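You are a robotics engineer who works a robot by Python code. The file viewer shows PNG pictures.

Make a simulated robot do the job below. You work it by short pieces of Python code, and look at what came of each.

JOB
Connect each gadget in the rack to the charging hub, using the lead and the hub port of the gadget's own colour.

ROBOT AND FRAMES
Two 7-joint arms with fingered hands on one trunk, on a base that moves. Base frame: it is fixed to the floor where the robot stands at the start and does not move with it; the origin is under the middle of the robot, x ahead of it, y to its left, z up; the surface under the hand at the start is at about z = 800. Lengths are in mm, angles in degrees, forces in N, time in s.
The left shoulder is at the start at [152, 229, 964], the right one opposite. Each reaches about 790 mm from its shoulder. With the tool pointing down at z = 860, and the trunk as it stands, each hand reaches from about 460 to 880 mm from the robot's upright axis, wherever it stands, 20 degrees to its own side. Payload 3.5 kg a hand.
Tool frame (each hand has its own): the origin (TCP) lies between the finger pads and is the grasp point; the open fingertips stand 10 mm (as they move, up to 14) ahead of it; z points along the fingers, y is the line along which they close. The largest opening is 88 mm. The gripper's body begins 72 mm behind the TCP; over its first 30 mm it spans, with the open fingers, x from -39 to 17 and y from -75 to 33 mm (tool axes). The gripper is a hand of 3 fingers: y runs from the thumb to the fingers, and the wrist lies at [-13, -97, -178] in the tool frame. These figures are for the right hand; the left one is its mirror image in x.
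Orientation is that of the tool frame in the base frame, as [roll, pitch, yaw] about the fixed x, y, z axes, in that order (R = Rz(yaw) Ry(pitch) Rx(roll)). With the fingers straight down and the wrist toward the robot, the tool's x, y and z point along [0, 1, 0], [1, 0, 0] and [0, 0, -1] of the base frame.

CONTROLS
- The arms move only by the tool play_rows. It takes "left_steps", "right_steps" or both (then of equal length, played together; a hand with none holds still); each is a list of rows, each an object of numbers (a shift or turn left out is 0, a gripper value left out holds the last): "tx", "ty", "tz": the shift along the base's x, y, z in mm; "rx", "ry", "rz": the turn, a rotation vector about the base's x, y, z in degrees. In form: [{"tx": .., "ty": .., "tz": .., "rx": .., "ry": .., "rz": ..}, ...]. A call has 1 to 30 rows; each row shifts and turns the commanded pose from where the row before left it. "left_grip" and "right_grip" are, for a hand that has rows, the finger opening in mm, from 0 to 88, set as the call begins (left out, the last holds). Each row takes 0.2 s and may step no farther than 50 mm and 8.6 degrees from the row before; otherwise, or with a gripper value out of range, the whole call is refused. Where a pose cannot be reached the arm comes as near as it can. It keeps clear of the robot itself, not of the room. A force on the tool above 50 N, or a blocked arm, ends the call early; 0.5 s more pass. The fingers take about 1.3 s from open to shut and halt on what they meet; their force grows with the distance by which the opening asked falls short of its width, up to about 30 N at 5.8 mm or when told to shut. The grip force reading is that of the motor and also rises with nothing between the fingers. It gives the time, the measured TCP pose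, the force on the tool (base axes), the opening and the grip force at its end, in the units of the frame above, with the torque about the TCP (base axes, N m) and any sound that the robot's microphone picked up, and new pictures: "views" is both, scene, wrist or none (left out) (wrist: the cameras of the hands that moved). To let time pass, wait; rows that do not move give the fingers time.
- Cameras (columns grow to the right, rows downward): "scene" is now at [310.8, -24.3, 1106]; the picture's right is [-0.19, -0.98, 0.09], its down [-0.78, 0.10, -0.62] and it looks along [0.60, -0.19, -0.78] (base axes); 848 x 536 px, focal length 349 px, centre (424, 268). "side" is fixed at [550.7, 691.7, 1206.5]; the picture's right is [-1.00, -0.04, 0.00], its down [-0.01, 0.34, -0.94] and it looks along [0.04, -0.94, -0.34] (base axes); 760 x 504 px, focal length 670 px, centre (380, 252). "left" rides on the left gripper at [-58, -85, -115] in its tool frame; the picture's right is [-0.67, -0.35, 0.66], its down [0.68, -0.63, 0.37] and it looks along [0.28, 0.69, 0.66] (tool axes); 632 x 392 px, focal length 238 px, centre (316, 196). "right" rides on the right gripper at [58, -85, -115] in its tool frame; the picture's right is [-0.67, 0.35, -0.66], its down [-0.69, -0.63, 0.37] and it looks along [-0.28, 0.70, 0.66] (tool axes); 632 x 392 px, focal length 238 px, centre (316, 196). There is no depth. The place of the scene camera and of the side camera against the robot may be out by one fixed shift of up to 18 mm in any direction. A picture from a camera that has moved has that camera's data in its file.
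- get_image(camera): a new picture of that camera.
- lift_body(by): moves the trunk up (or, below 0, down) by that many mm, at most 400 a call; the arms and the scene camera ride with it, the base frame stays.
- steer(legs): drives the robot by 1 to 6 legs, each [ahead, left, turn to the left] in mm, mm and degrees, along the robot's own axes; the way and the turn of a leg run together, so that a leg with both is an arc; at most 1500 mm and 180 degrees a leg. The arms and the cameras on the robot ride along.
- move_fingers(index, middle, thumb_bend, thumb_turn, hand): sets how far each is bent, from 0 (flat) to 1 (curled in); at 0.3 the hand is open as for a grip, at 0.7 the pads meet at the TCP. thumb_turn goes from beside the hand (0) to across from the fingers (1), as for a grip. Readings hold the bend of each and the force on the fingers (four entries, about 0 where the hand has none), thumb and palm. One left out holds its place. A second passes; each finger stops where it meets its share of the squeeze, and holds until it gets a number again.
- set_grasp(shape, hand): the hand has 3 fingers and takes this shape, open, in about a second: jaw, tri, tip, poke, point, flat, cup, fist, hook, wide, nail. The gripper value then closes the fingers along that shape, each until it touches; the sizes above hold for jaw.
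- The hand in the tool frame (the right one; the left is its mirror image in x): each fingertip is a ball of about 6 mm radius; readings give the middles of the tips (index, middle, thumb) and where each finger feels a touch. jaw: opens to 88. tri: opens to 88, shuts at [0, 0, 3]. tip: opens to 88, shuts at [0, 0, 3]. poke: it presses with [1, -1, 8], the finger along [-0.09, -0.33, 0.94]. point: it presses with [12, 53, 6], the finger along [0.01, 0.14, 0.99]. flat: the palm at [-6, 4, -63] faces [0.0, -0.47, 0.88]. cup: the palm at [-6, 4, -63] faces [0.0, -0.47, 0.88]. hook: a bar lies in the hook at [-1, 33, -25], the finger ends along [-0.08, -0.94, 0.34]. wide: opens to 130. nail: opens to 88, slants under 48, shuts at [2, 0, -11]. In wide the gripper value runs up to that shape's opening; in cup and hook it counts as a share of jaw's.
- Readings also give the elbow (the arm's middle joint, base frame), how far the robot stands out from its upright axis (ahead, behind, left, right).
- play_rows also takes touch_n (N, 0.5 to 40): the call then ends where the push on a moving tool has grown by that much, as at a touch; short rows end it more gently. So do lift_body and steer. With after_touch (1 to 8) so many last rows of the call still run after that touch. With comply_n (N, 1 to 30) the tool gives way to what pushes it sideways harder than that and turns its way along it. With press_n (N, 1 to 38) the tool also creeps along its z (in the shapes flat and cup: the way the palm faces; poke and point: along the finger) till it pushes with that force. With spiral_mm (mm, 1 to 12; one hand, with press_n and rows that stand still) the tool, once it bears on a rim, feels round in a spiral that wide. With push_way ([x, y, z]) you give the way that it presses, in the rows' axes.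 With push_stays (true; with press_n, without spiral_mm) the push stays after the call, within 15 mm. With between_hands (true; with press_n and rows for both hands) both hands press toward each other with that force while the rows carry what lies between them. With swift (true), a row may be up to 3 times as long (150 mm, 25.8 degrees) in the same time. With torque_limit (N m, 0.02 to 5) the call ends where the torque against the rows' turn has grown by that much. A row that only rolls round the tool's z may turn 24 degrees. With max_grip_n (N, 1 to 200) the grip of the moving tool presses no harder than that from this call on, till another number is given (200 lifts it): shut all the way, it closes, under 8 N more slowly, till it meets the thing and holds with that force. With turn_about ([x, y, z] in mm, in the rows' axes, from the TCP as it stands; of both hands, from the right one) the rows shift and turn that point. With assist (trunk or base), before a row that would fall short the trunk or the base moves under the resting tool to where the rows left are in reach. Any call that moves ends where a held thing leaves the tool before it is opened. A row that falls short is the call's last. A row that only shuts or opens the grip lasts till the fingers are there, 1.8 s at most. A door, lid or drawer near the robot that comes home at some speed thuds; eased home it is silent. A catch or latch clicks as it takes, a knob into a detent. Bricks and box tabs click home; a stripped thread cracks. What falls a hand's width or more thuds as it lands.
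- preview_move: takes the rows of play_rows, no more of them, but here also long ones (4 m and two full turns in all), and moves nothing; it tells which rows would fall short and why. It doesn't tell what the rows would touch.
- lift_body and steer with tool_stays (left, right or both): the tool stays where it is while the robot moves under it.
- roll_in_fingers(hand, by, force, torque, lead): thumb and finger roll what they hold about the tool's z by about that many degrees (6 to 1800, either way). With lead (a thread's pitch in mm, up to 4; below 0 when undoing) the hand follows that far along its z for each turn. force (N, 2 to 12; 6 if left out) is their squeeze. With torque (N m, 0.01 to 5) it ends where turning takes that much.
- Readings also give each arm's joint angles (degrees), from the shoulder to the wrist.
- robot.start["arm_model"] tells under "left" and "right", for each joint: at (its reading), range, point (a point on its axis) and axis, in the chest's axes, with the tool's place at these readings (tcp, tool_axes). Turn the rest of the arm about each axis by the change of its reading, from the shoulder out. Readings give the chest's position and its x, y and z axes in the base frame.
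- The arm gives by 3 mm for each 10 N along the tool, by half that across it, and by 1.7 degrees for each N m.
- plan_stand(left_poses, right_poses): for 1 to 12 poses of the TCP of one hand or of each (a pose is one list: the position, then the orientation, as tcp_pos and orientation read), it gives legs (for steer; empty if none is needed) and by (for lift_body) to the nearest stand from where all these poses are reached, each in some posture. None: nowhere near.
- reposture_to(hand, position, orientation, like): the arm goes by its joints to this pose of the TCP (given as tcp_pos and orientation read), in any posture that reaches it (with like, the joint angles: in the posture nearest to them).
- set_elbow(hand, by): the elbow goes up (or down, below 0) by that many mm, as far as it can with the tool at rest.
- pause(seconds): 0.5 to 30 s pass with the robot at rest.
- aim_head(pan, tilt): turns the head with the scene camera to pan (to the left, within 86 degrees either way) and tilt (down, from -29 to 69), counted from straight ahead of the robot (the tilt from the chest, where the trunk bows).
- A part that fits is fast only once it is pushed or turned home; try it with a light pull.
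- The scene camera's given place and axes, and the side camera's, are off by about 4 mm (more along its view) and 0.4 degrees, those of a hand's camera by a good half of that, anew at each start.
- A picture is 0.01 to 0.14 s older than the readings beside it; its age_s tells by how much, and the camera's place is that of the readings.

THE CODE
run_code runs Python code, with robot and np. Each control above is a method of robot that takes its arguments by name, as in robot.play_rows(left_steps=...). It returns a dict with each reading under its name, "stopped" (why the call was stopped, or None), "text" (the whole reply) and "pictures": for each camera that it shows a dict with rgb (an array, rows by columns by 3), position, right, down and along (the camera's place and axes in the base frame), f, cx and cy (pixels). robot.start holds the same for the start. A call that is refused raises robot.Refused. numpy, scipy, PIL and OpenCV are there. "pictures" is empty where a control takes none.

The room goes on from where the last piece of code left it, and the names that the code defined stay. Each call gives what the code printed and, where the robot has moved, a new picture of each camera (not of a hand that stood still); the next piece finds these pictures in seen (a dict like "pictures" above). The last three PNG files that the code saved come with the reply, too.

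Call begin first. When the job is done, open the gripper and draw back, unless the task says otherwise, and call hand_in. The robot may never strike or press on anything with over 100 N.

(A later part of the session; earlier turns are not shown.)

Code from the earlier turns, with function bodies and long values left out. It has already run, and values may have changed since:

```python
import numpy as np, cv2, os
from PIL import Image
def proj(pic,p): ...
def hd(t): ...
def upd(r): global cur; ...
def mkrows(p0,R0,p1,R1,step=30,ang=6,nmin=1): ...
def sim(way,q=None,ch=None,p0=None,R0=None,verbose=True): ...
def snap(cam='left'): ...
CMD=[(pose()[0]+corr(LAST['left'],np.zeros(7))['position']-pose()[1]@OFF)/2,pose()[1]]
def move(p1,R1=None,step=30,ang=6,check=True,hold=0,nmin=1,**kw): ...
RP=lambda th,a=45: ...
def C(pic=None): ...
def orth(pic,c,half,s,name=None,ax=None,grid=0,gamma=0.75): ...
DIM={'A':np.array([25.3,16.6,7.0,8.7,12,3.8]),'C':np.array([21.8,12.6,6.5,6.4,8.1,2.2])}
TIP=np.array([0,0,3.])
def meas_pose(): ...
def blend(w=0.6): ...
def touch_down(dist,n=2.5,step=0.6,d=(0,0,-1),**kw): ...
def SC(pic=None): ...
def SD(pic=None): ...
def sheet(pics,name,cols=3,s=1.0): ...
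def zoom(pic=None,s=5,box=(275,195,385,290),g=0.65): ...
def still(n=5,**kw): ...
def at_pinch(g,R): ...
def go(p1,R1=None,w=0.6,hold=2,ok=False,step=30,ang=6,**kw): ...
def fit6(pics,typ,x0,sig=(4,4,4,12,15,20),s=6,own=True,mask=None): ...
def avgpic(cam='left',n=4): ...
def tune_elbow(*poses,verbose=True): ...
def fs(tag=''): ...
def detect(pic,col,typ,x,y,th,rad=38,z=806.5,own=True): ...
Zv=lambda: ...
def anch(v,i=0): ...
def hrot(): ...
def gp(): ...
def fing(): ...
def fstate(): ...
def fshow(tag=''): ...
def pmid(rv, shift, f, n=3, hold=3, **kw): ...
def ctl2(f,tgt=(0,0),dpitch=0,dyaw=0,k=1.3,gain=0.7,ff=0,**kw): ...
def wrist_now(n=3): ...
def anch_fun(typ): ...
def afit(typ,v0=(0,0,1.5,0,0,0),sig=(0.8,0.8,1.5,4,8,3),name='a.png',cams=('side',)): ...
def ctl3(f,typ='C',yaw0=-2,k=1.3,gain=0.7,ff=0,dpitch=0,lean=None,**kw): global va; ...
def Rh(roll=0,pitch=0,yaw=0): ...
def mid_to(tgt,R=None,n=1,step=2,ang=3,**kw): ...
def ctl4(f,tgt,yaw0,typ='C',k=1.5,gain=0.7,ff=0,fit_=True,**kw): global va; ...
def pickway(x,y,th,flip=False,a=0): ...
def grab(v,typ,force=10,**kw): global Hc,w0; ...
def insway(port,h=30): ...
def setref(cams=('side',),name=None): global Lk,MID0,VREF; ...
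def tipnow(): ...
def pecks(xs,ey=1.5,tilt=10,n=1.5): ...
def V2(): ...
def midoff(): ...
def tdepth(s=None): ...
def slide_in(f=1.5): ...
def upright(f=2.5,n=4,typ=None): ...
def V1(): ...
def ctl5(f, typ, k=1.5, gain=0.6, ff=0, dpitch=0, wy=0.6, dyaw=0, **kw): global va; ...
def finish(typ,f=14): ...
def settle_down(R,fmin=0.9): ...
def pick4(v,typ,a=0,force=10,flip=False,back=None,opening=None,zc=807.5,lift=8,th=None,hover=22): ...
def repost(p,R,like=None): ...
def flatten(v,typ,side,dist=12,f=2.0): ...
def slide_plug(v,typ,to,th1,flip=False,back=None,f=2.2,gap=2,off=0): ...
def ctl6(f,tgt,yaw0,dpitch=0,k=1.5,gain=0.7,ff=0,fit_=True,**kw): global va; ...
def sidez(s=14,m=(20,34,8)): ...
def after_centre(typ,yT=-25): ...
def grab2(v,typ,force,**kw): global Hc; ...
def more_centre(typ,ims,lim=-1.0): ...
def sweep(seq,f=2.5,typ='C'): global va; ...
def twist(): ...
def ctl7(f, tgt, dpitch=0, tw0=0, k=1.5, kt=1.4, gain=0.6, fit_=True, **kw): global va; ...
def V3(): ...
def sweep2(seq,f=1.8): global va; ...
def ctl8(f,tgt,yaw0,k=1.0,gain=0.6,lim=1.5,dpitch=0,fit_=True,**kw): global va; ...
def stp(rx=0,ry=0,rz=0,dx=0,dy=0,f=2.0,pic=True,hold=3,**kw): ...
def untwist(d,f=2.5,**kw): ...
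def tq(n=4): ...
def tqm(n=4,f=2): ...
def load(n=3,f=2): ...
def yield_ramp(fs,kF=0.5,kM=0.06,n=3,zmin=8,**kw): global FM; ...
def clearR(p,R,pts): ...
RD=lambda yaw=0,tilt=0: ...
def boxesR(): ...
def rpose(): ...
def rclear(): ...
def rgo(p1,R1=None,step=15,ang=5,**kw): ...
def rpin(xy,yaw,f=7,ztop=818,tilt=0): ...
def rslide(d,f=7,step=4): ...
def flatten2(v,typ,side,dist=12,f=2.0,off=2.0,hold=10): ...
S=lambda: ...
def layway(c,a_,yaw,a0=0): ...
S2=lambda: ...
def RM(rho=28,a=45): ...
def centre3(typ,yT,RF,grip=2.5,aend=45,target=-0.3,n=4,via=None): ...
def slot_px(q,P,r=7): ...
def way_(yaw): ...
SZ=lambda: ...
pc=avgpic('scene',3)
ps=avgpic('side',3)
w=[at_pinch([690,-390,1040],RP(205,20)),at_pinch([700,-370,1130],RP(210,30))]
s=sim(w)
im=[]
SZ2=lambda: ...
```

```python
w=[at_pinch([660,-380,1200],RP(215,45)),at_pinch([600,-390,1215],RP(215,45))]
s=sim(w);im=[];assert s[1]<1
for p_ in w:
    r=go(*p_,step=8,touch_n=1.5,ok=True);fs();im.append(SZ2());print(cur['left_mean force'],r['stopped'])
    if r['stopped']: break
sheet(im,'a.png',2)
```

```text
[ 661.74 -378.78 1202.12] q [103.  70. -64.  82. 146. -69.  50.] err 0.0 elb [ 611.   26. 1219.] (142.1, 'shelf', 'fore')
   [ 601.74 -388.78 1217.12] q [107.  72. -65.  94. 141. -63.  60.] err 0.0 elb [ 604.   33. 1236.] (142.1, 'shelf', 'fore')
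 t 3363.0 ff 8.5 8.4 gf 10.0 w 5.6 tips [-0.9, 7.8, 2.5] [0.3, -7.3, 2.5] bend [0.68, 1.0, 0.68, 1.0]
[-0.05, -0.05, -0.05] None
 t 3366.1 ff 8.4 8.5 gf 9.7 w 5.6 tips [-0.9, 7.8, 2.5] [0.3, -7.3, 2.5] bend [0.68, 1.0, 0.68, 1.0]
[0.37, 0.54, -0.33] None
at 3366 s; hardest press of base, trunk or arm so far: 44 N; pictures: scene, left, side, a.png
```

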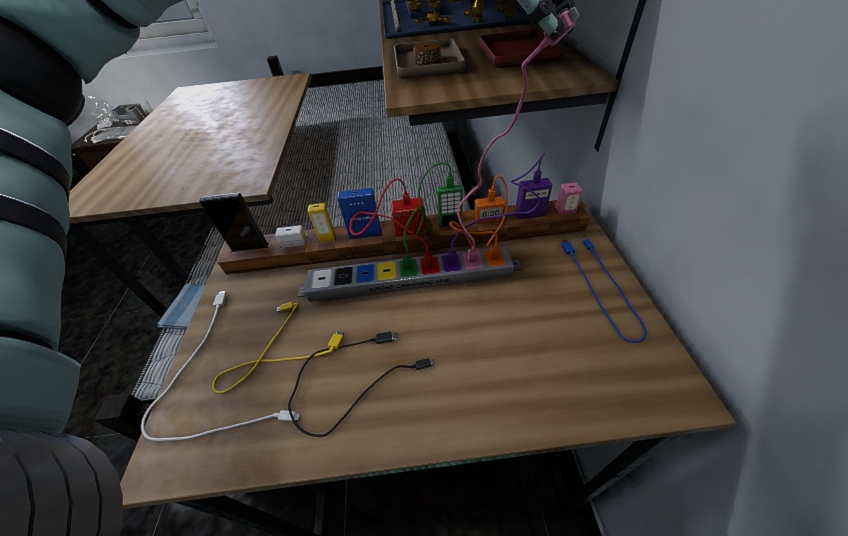

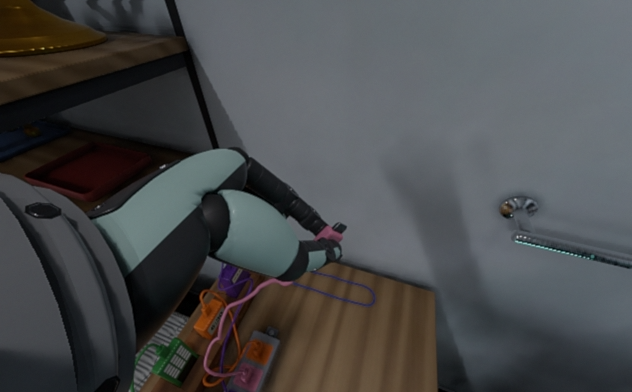

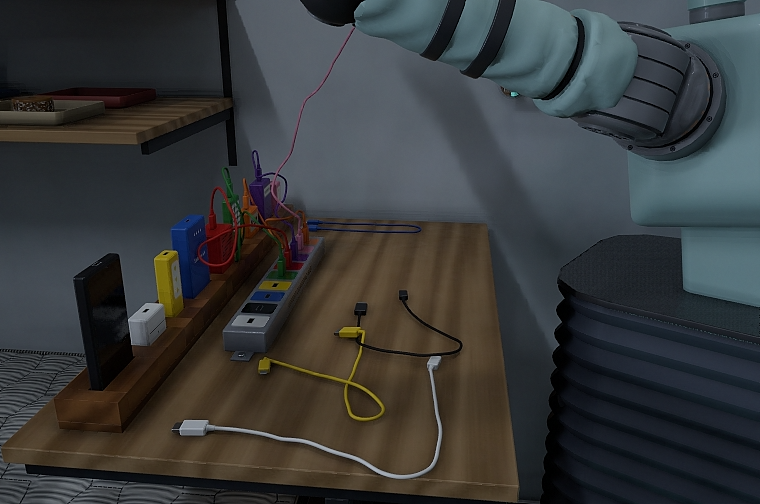

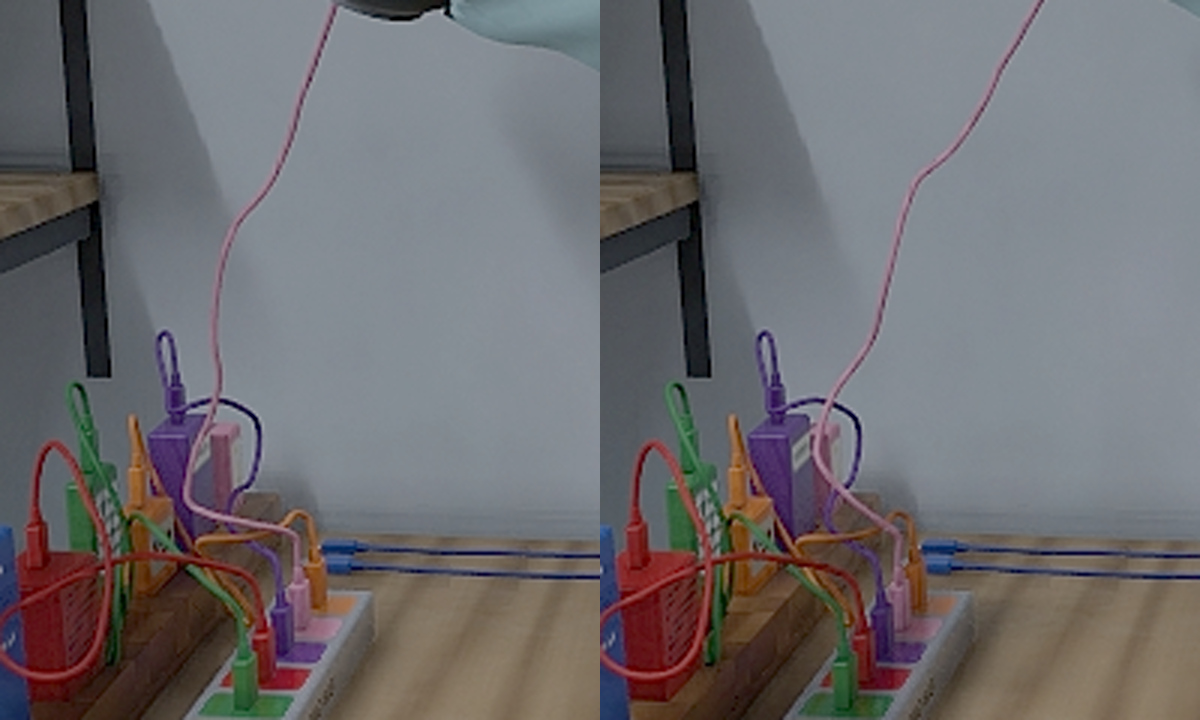

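```python
w=[at_pinch([520,-420,1160],RP(205,35)),at_pinch([450,-450,1060],RP(200,20)),at_pinch([430,-470,950],RP(195,5)),at_pinch([450,-480,860],RP(195,0))]
s=sim(w);im=[];assert s[1]<1
rows=[];p0,R0=CMD
for p1,R1 in w: rows+=mkrows(p0,R0,p1,R1,60,15);p0,R0=p1,R1
print(robot.preview_move(left_steps=rows)['text'][:200])
SZ3=lambda: zoom(snap('side'),2,(200,20,520,300),0.6)
for p_ in w:
    r=go(*p_,step=10,touch_n=2.0,ok=True);fs();im.append(SZ3());print(cur['left_mean force'],r['stopped'])
    if r['stopped']: break
sheet(im,'a.png',2)
```

```text
[ 521.56 -419.27 1162.46] q [110.  65. -69. 104. 130. -60.  63.] err 0.0 elb [ 606.   -5. 1238.] (187.7, 'wall', 'h8')
   [ 450.96 -449.65 1062.82] q [113.  53. -80. 114. 103. -56.  80.] err 0.0 elb [ 600.  -70. 1241.] (103.2, 'rail', 'h12')
   [ 430.25 -469.93  952.99] q [110.  39. -90. 114.  81. -61.  90.] err 0.0 elb [ 588. -141. 1207.] (77.7, 'rail', 'h5')
   [ 450. -480.  863.] q [101.  32. -95. 107.  66. -61.  92.] err 0.0 elb [ 587. -162. 1148.] (66.0, 'table', 'h12')
every row is in reach
left fingertips at the last pose, as now bent (base frame): [[451.0, -488.0, 859.0], [456.0, -476.0, 911.0], [448.0, -472.0, 860.0]]
 t 3371.2 ff 8.4 8.4 gf 10.2 w 5.6 tips [-0.9, 7.8, 2.5] [0.3, -7.3, 2.5] bend [0.68, 1.0, 0.68, 1.0]
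[0.17, -0.05, -0.57] None
 t 3377.9 ff 8.6 8.5 gf 9.7 w 5.6 tips [-0.9, 7.8, 2.5] [0.3, -7.3, 2.5] bend [0.68, 1.0, 0.68, 1.0]
[0.04, 0.16, -0.54] None
 t 3383.4 ff 8.5 8.5 gf 9.9 w 5.6 tips [-0.9, 7.8, 2.5] [0.3, -7.3, 2.5] bend [0.68, 1.0, 0.68, 1.0]
[0.12, 0.19, -0.67] None
 t 3388.1 ff 8.6 8.6 gf 10.0 w 5.6 tips [-0.9, 7.8, 2.5] [0.3, -7.3, 2.5] bend [0.68, 1.0, 0.68, 1.0]
[0.52, 0.13, -0.04] None
at 3388 s; hardest press of base, trunk or arm so far: 44 N; pictures: scene, left, side, a.png
```

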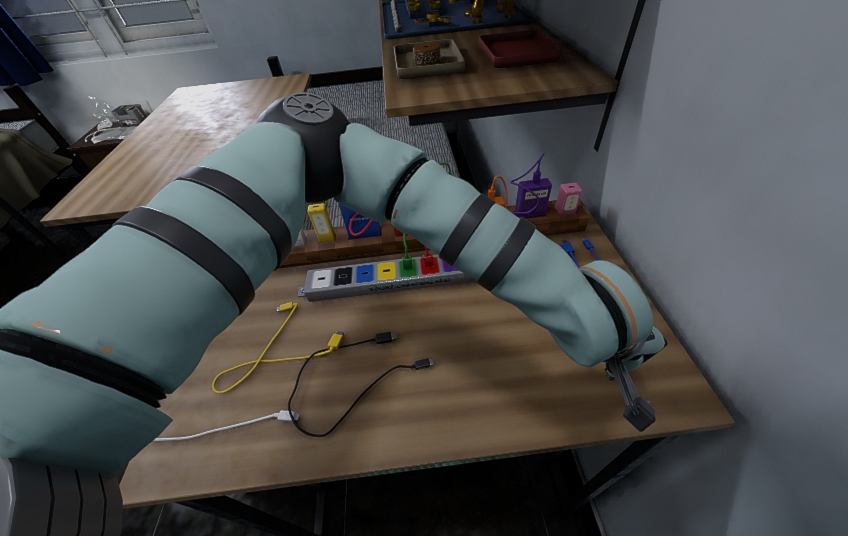

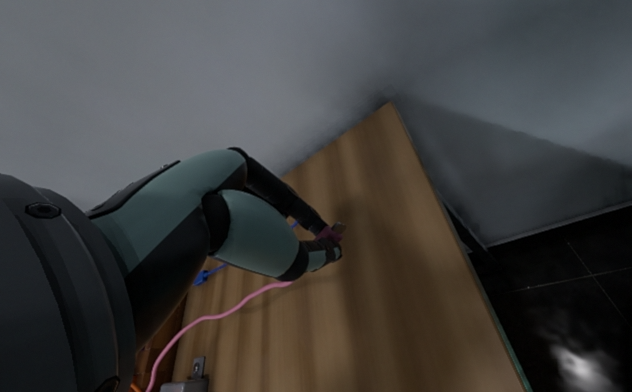

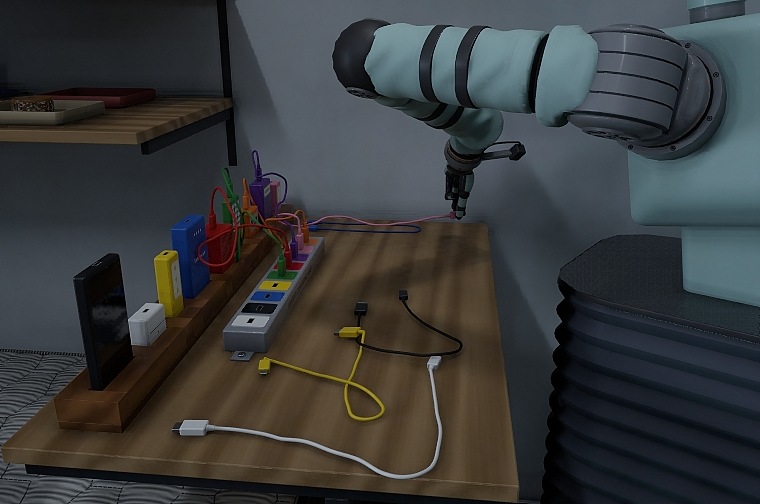

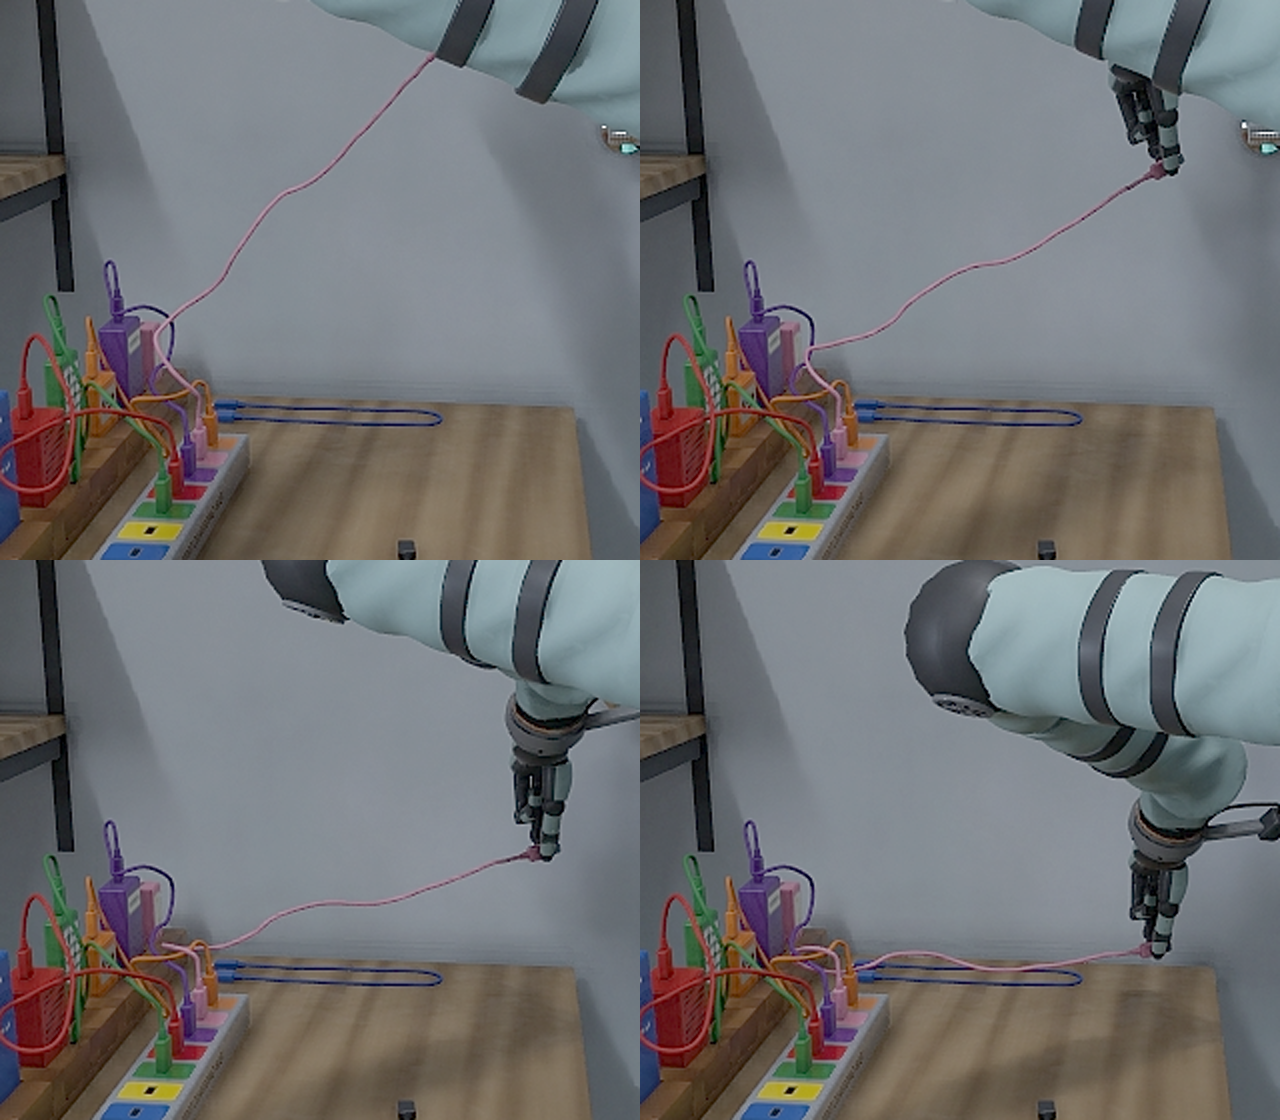

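```python
go(*at_pinch([478,-490,816],RP(192,0)),step=8)
r=touch_down(12,n=1.5,step=0.8);print(r['stopped'],(meas_pose()[0]+CMD[1]@TIP).round(1));im=[Zv()]
blend(1.0);move(CMD[0]+[0,0,2],step=1,hold=4,check=False,left_grip=24,max_grip_n=200,views='wrist');im.append(Zv())
go(CMD[0]+[0,0,25],step=6);im.append(Zv())
go(*at_pinch([520,-481,855],RP(192,0)),step=10)
sheet(im,'a.png',3)
Image.fromarray(zoom(avgpic('side',2),5,(250,180,500,280),0.6)).save('b.png')
```

```text
stopped in row 12 (left hand): the force on the tool changed by as much as was asked; the commanded pose now lies on the row's line, as far along as the tool got [ 477.4 -489.6  807.2]
at 3398 s; hardest press of base, trunk or arm so far: 44 N; pictures: scene, left, side, a.png, b.png
```

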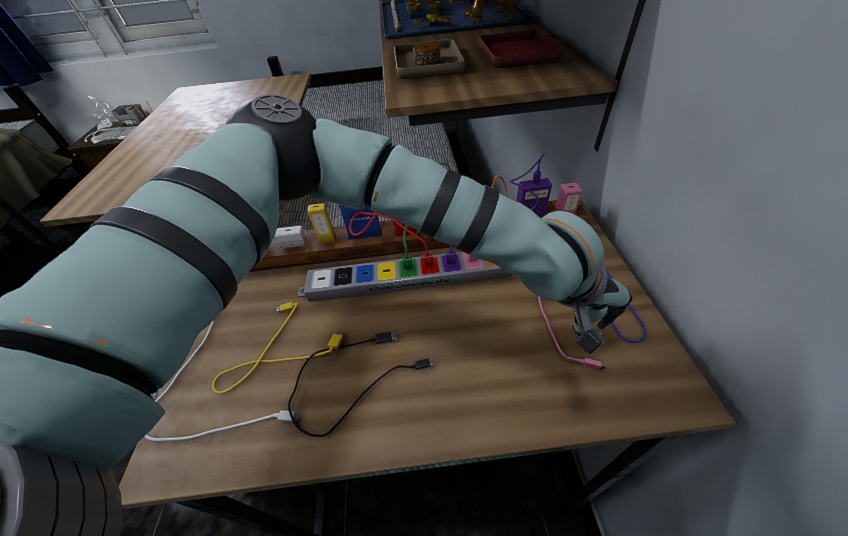

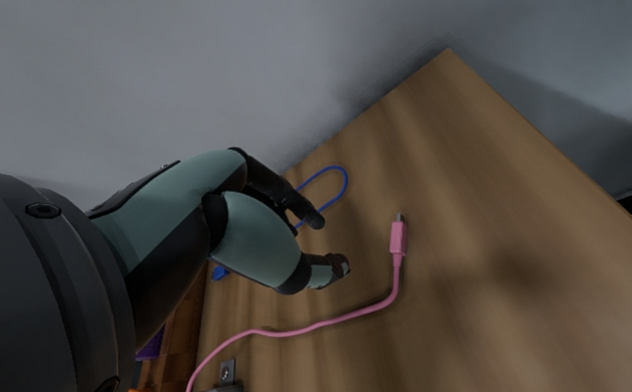

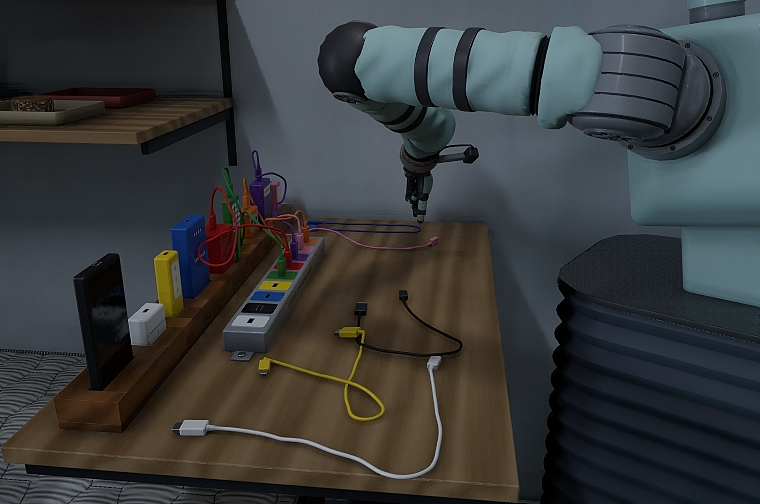

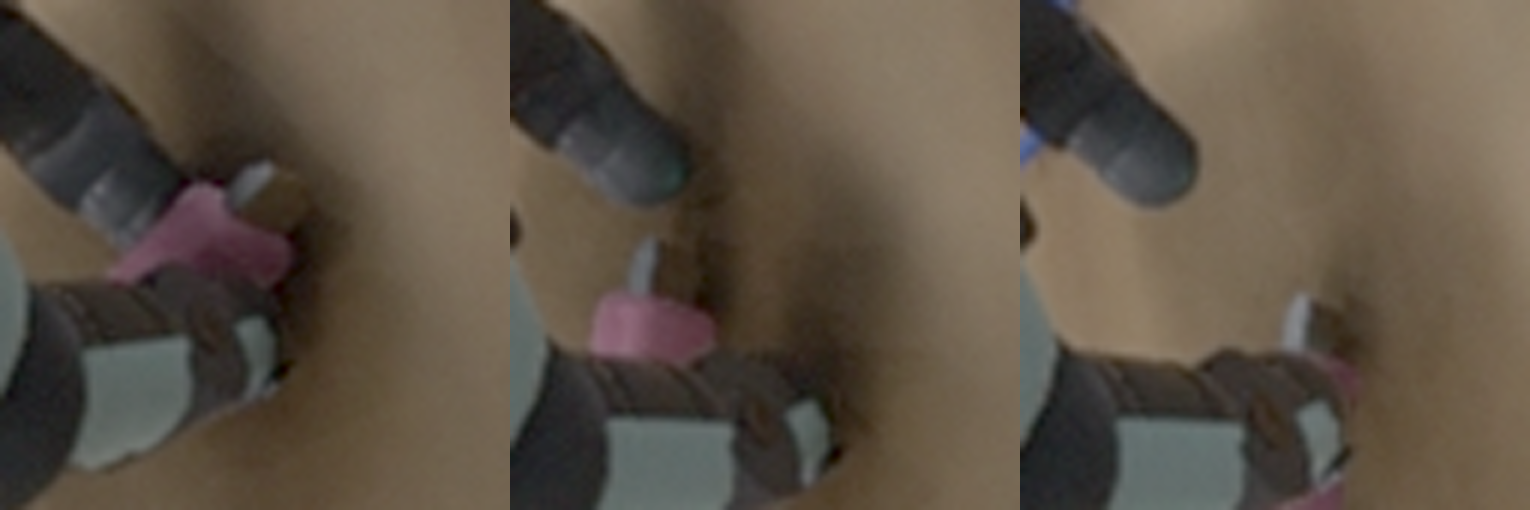

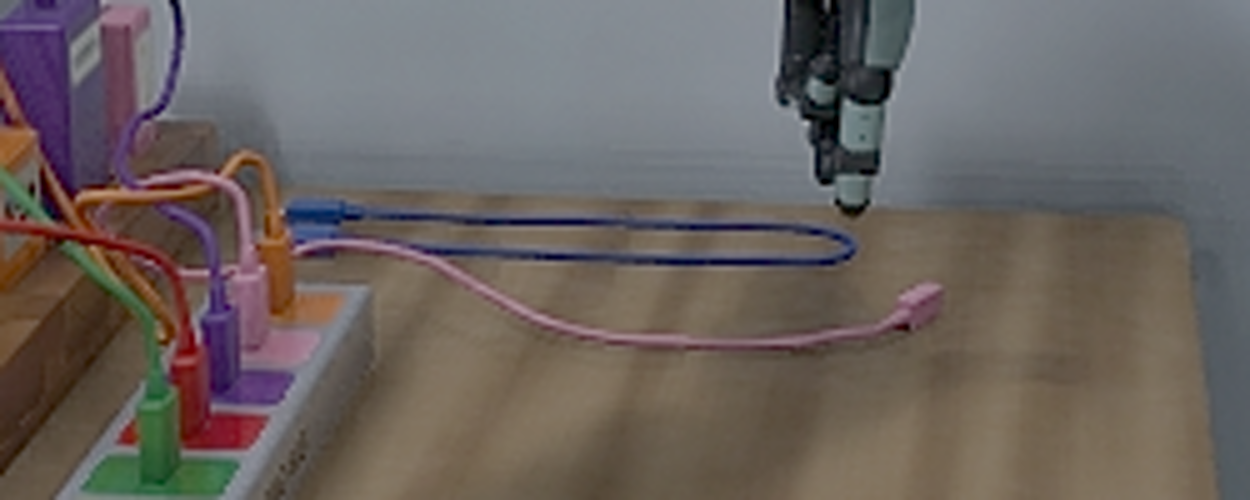

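```python
go(*at_pinch([510,-450,852],RP(235,0)),step=10,left_grip=20)
pics=[C(avgpic(n=3)),SD(avgpic('side',3))]
x,y,th=detect(pics[0],'pink','C',490,-490,243)
v,im=fit6(pics,'C',[x,y,806.8,th,0,90],sig=(4,4,2,10,8,15),s=8);v,im=fit6(pics,'C',v,sig=(3,3,2,8,8,12),s=8);sheet(im,'a.png',2)
Image.fromarray(orth(pics[0],[540,-470,803],(110,90),4,grid=20)).save('b.png')
```

```text
detect 0.63 [ 489.2 -493.3] 253
fit6 [ 486.62 -492.39  806.28  247.73   -3.55  107.86] sd [0.31 0.16 0.56 1.27 1.16 0.6 ] shifts [ 0.17 -0.17  0.45]
fit6 [ 485.75 -491.95  806.43  245.58   -3.49  104.78] sd [0.31 0.15 0.56 1.23 1.18 0.66] shifts [ 0.28 -0.17  0.4 ]
at 3400 s; hardest press of base, trunk or arm so far: 44 N; pictures: scene, left, side, a.png, b.png
```

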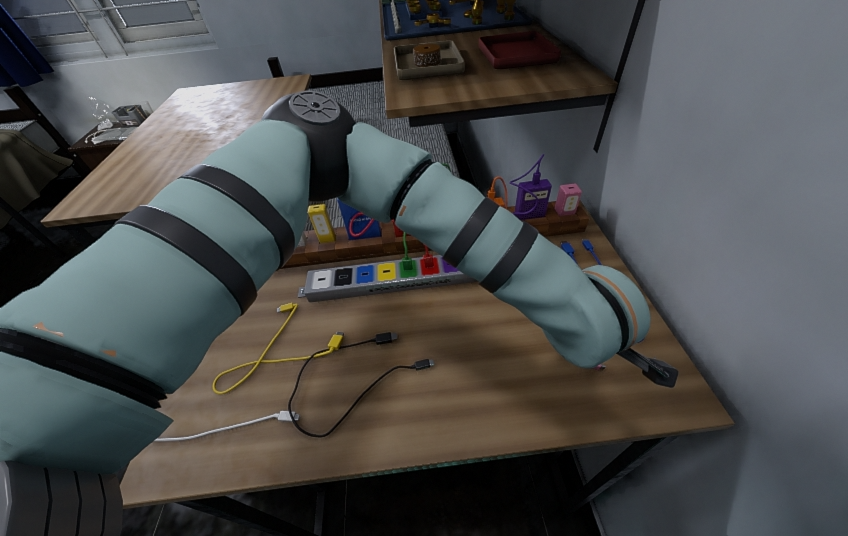

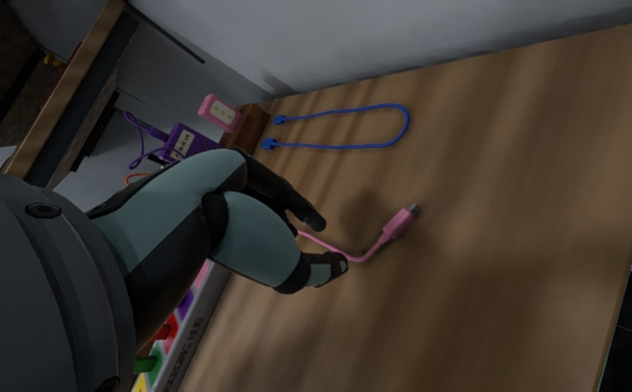

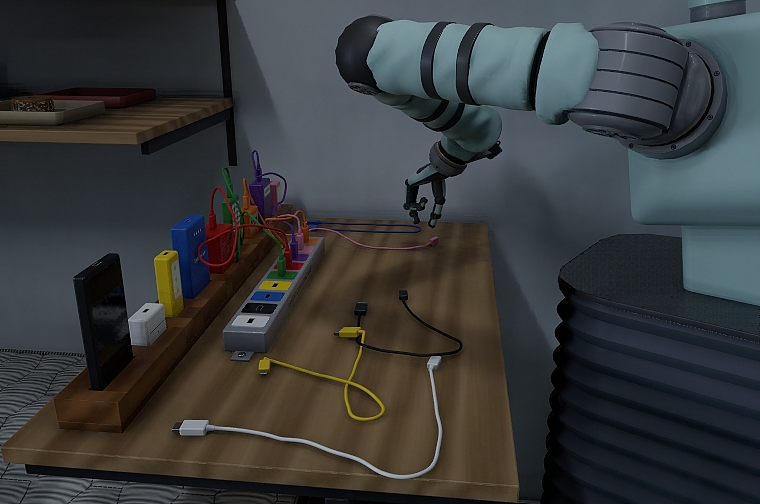

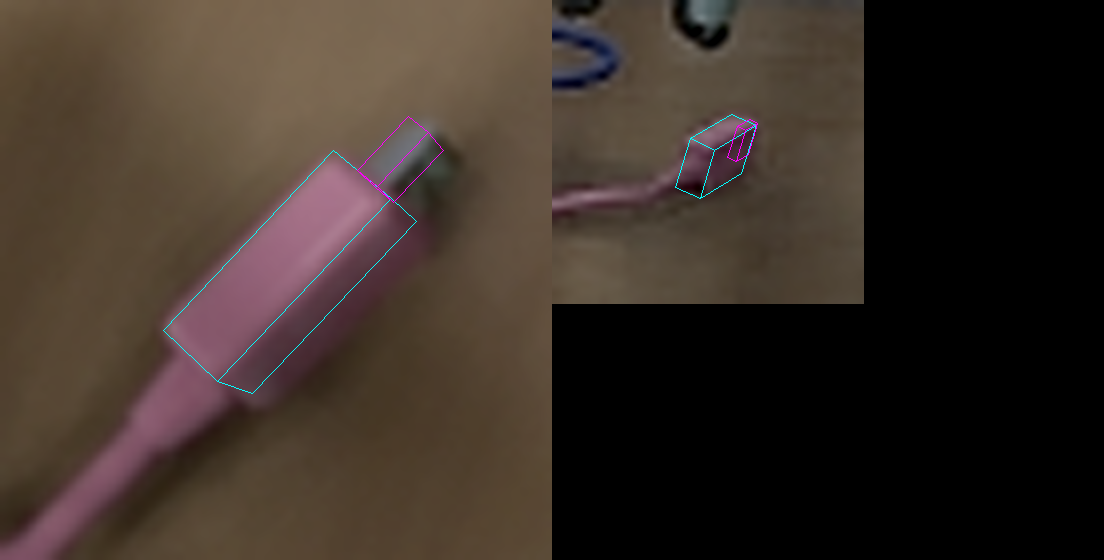

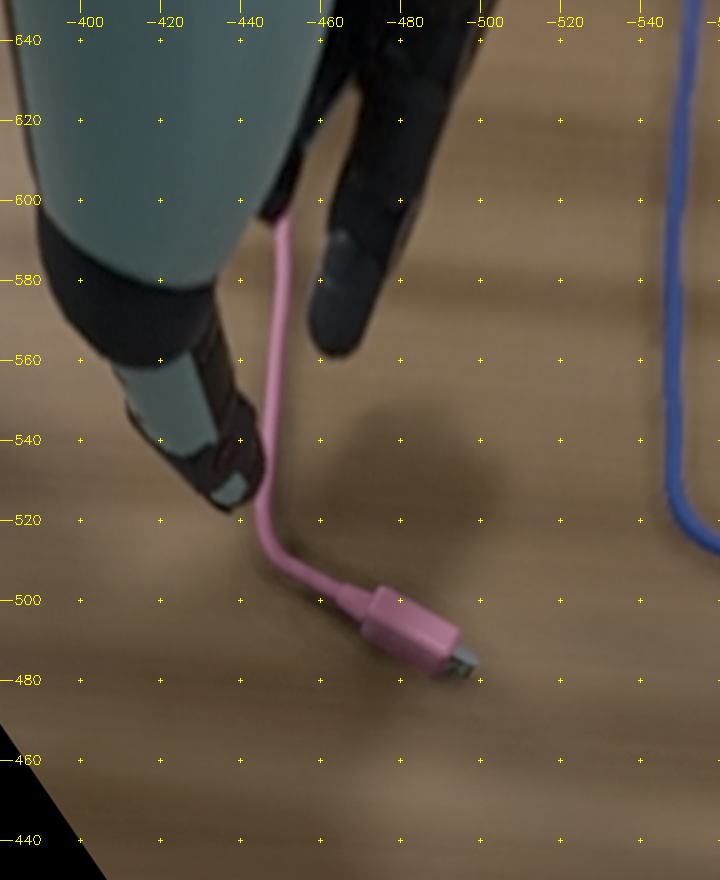

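```python
def sweep_flat(v,typ,side,yaw=None,hold=3,extra=0):
    th=v[3];W,T=DIM[typ][1],DIM[typ][2];c=np.array([v[0],v[1],0])-hd(th)*DIM[typ][0]/2;l=hd(th+90)*side
    R=RP(yaw,0);z0=800+W+4.2;z1=800+T+7.3
    go(*at_pinch(c-l*12+[0,0,850],R),left_grip=3,step=15);still(3)
    go(*at_pinch(c-l*12+[0,0,z0],R),step=6,w=0.5);im=[]
    u,v_=proj(SD(snap('side')),c+[0,0,805]);S=lambda: zoom(snap('side'),8,(int(u)-32,int(v_)-26,int(u)+32,int(v_)+18),0.6)
    for d,z in ((-3,z0),(0.2*W,z0),(0.55*W,z0-1),(0.85*W+extra,(z0+z1)/2),(1.05*W+extra,z1)):
        move(*at_pinch(c+l*d+[0,0,z],R),step=1.5,hold=2,check=False,views='wrist');im.append(S())
    print(cur['left_mean force']);still(hold)
    for k in range(3): move(CMD[0]+[0,0,3.5],step=1,hold=1,check=False,views='wrist');im.append(S())
    go(CMD[0]+[0,0,30],step=8,left_grip=W+8);im.append(S());return im
im=sweep_flat(v,'C',-1,yaw=156);sheet(im,'a.png',3)
```

```text
[0.42, -0.08, 0.81]
at 3419 s; hardest press of base, trunk or arm so far: 44 N; pictures: scene, left, side, a.png
```

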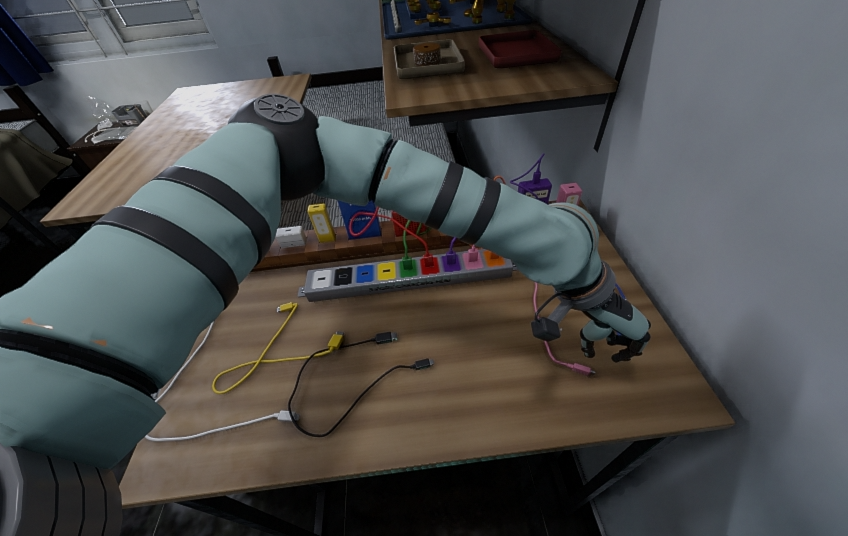

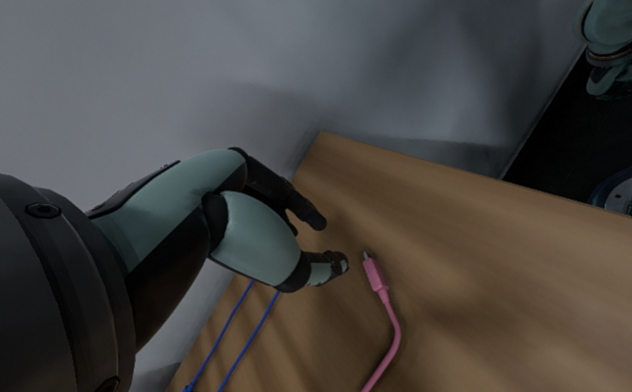

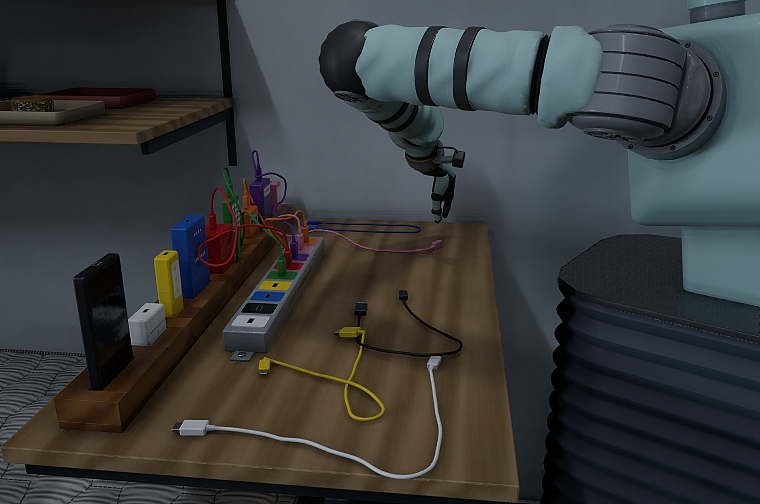

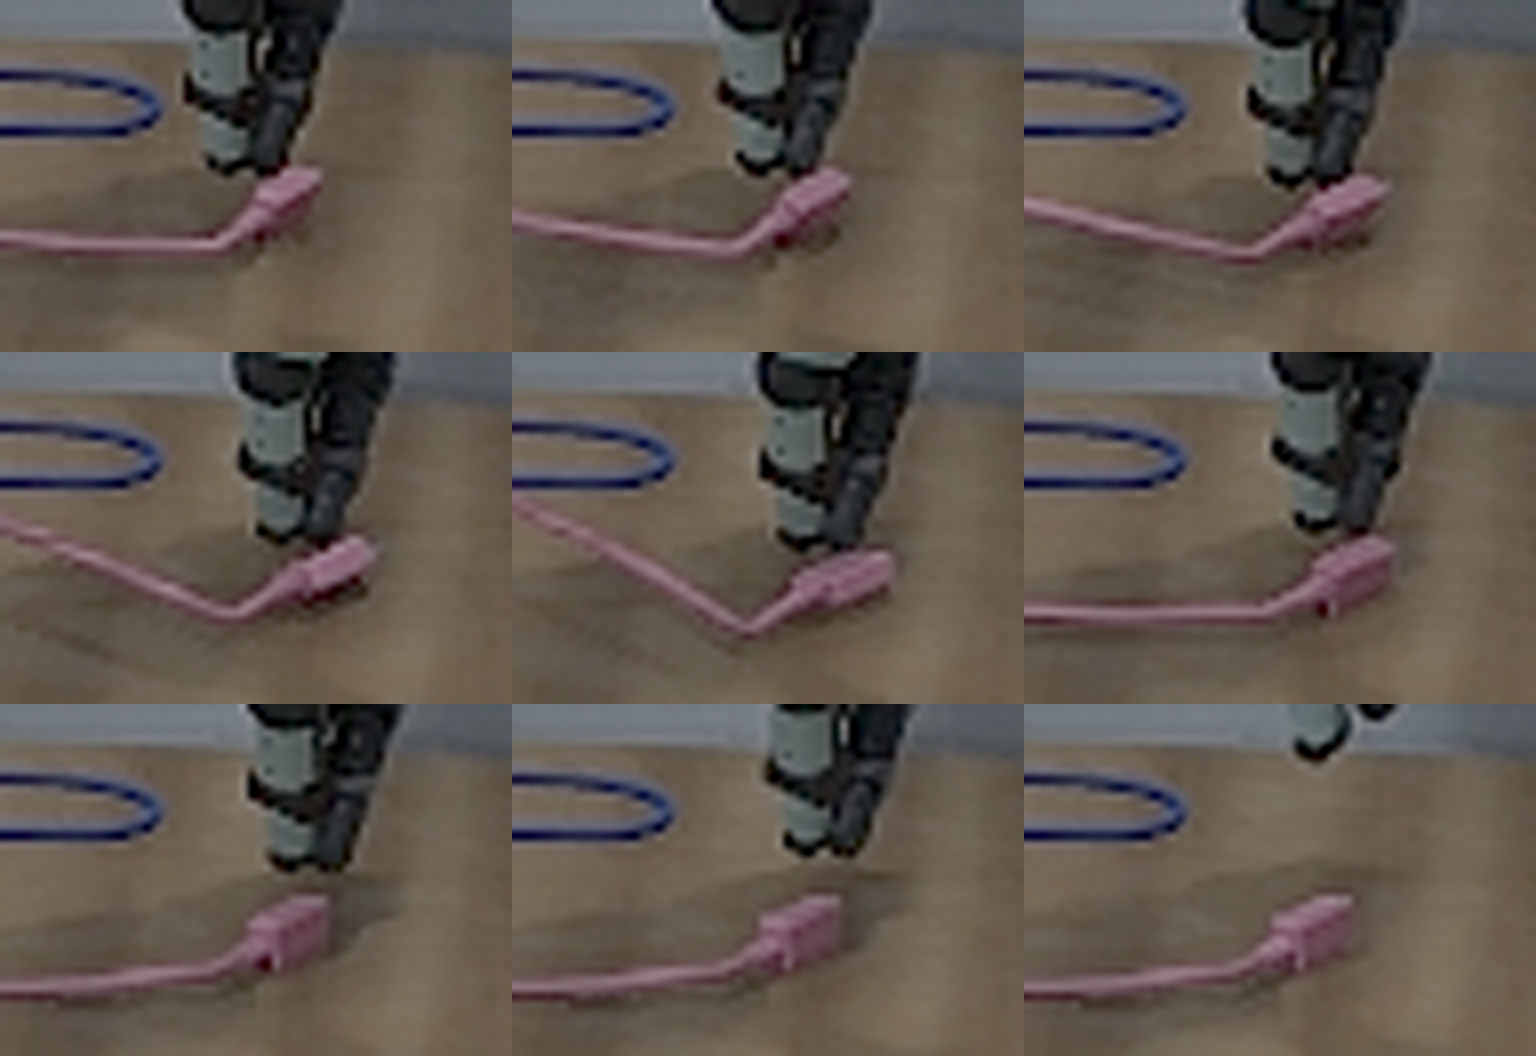

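```python
go(*at_pinch([500,-440,852],RP(225,0)),step=10,left_grip=20)
pics=[C(avgpic(n=3)),SD(avgpic('side',3))]
x,y,th=detect(pics[0],'pink','C',482,-472,238)
v,im=fit6(pics,'C',[x,y,806.8,th,0,100],sig=(4,4,2,10,8,15),s=8);v,im=fit6(pics,'C',v,sig=(3,3,2,8,8,12),s=8)
def flatpinch(v,typ,yaw=None,force=10,opening=20,lift=6):
    R=RP(v[3] if yaw is None else yaw,0);g=np.array([v[0],v[1],807.6 if typ=='C' else 809.5])-hd(v[3])*DIM[typ][0]/2
    go(*at_pinch(g+[0,0,27],R),left_grip=opening,step=10,max_grip_n=200)
    go(*at_pinch(g+[0,0,11],R),step=4,w=0.4);still(2)
    r=touch_down(11,n=2.5,step=0.8);zz=(meas_pose()[0]+R@TIP)[2];print(r['stopped'],zz)
    assert zz<g[2]+2.5
    still(12,left_grip=0,max_grip_n=force);fs('shut');blend(0.7)
    go(CMD[0]+[0,0,lift],step=3);fs('lift');assert cur['left_finger forces'][0]>3
flatpinch(v,'C',force=12);im=[Zv()]
go(*at_pinch([470,-455,816],RP(165,0)),step=8);still(3);print(cur['left_mean force'])
Image.fromarray(orth(SC(avgpic('scene',2)),[560,-450,812],(160,110),3,grid=20)).save('a.png')
```

```text
detect 0.63 [ 484.  -474.7] 248
fit6 [ 481.15 -473.25  807.12  244.27   -3.61  109.9 ] sd [0.34 0.19 0.58 1.59 1.5  0.63] shifts [ 0.3  -0.15  0.33]
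fit6 [ 480.51 -472.76  806.9   246.96   -7.84  106.24] sd [0.33 0.18 0.55 1.59 1.53 0.7 ] shifts [ 0.27 -0.11  0.37]
None 808.9535777269297
shut t 3431.6 ff 12.0 11.8 gf 11.4 w 4.0 tips [-1.3, 6.3, 3.1] [0.7, -8.4, 1.0] bend [0.69, 1.0, 0.67, 1.0]
lift t 3432.5 ff 11.9 11.8 gf 12.6 w 4.0 tips [-1.3, 6.3, 3.1] [0.7, -8.4, 1.0] bend [0.69, 1.0, 0.67, 1.0]
[0.12, 0.29, -0.15]
at 3437 s; hardest press of base, trunk or arm so far: 44 N; pictures: scene, left, side, a.png
```

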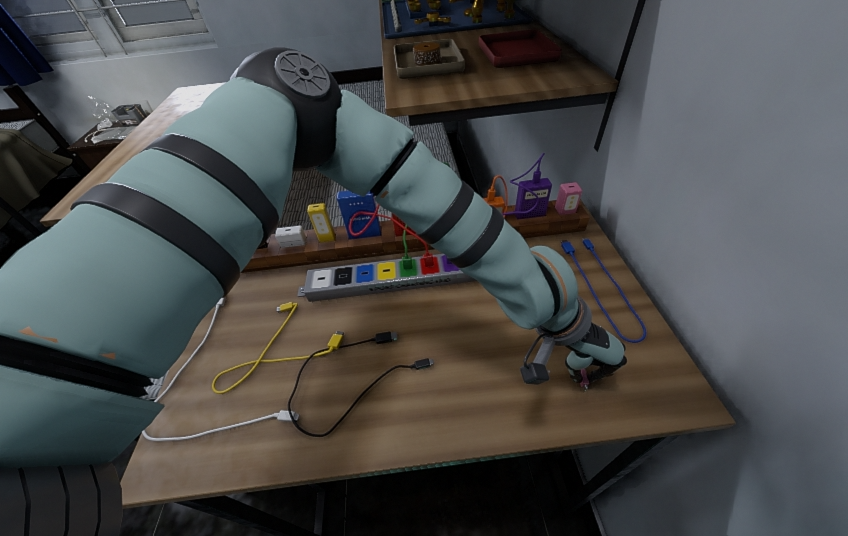

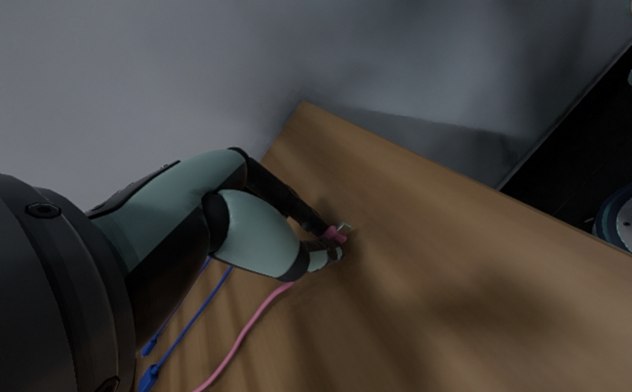

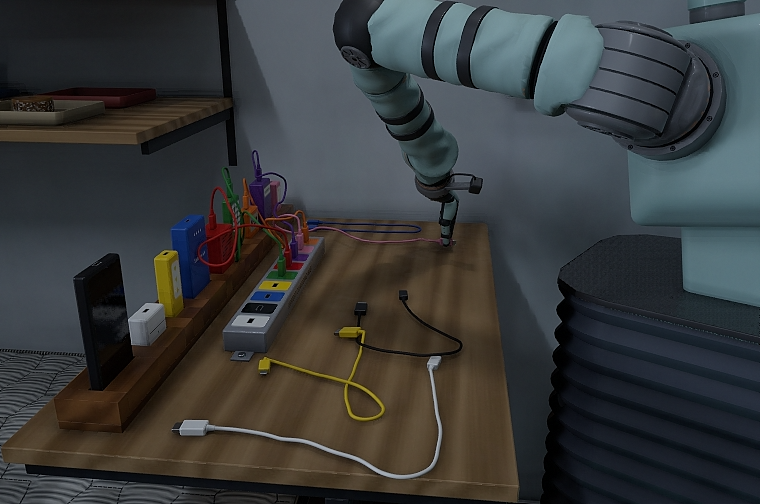

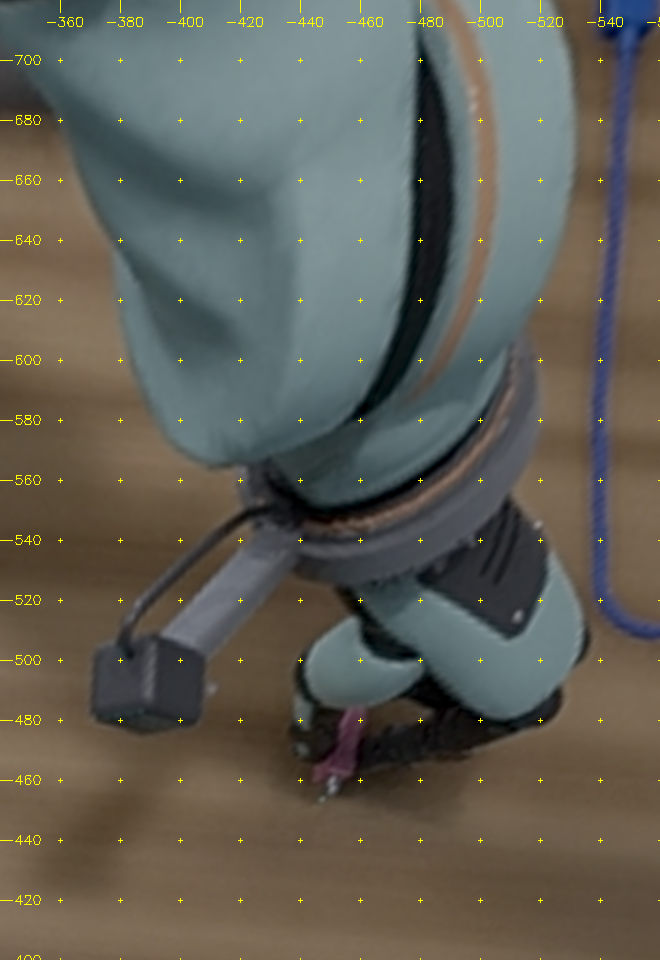

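```python
go(*at_pinch([465,-445,816],RP(135,0)),step=8);still(3);print(cur['left_mean force'],cur['left_joint angles']);im=[zoom(snap(),3,(180,180,400,392),0.6)]
r=touch_down(45,n=1.2,step=1.5,d=(-1,0,0));still(5);print(r['stopped'],(meas_pose()[0]).round(1),cur['left_mean force']);fs();im.append(zoom(snap(),3,(180,180,400,392),0.6))
sheet(im,'a.png',2);Image.fromarray(zoom(avgpic('side',2),5,(250,180,500,280),0.6)).save('b.png')
```

```text
[-0.05, -0.07, -0.05] [124.7, 19.6, -140.9, 92.4, 36.9, 28.9, 48.3]
None [ 419.1 -443.7  818.3] [0.05, 0.02, -0.18]
 t 3447.3 ff 11.5 11.5 gf 12.8 w 3.4 tips [-1.3, 6.3, 3.1] [-3.2, -8.8, 2.3] bend [0.69, 1.0, 0.68, 1.0]
at 3448 s; hardest press of base, trunk or arm so far: 44 N; pictures: scene, left, side, a.png, b.png
```

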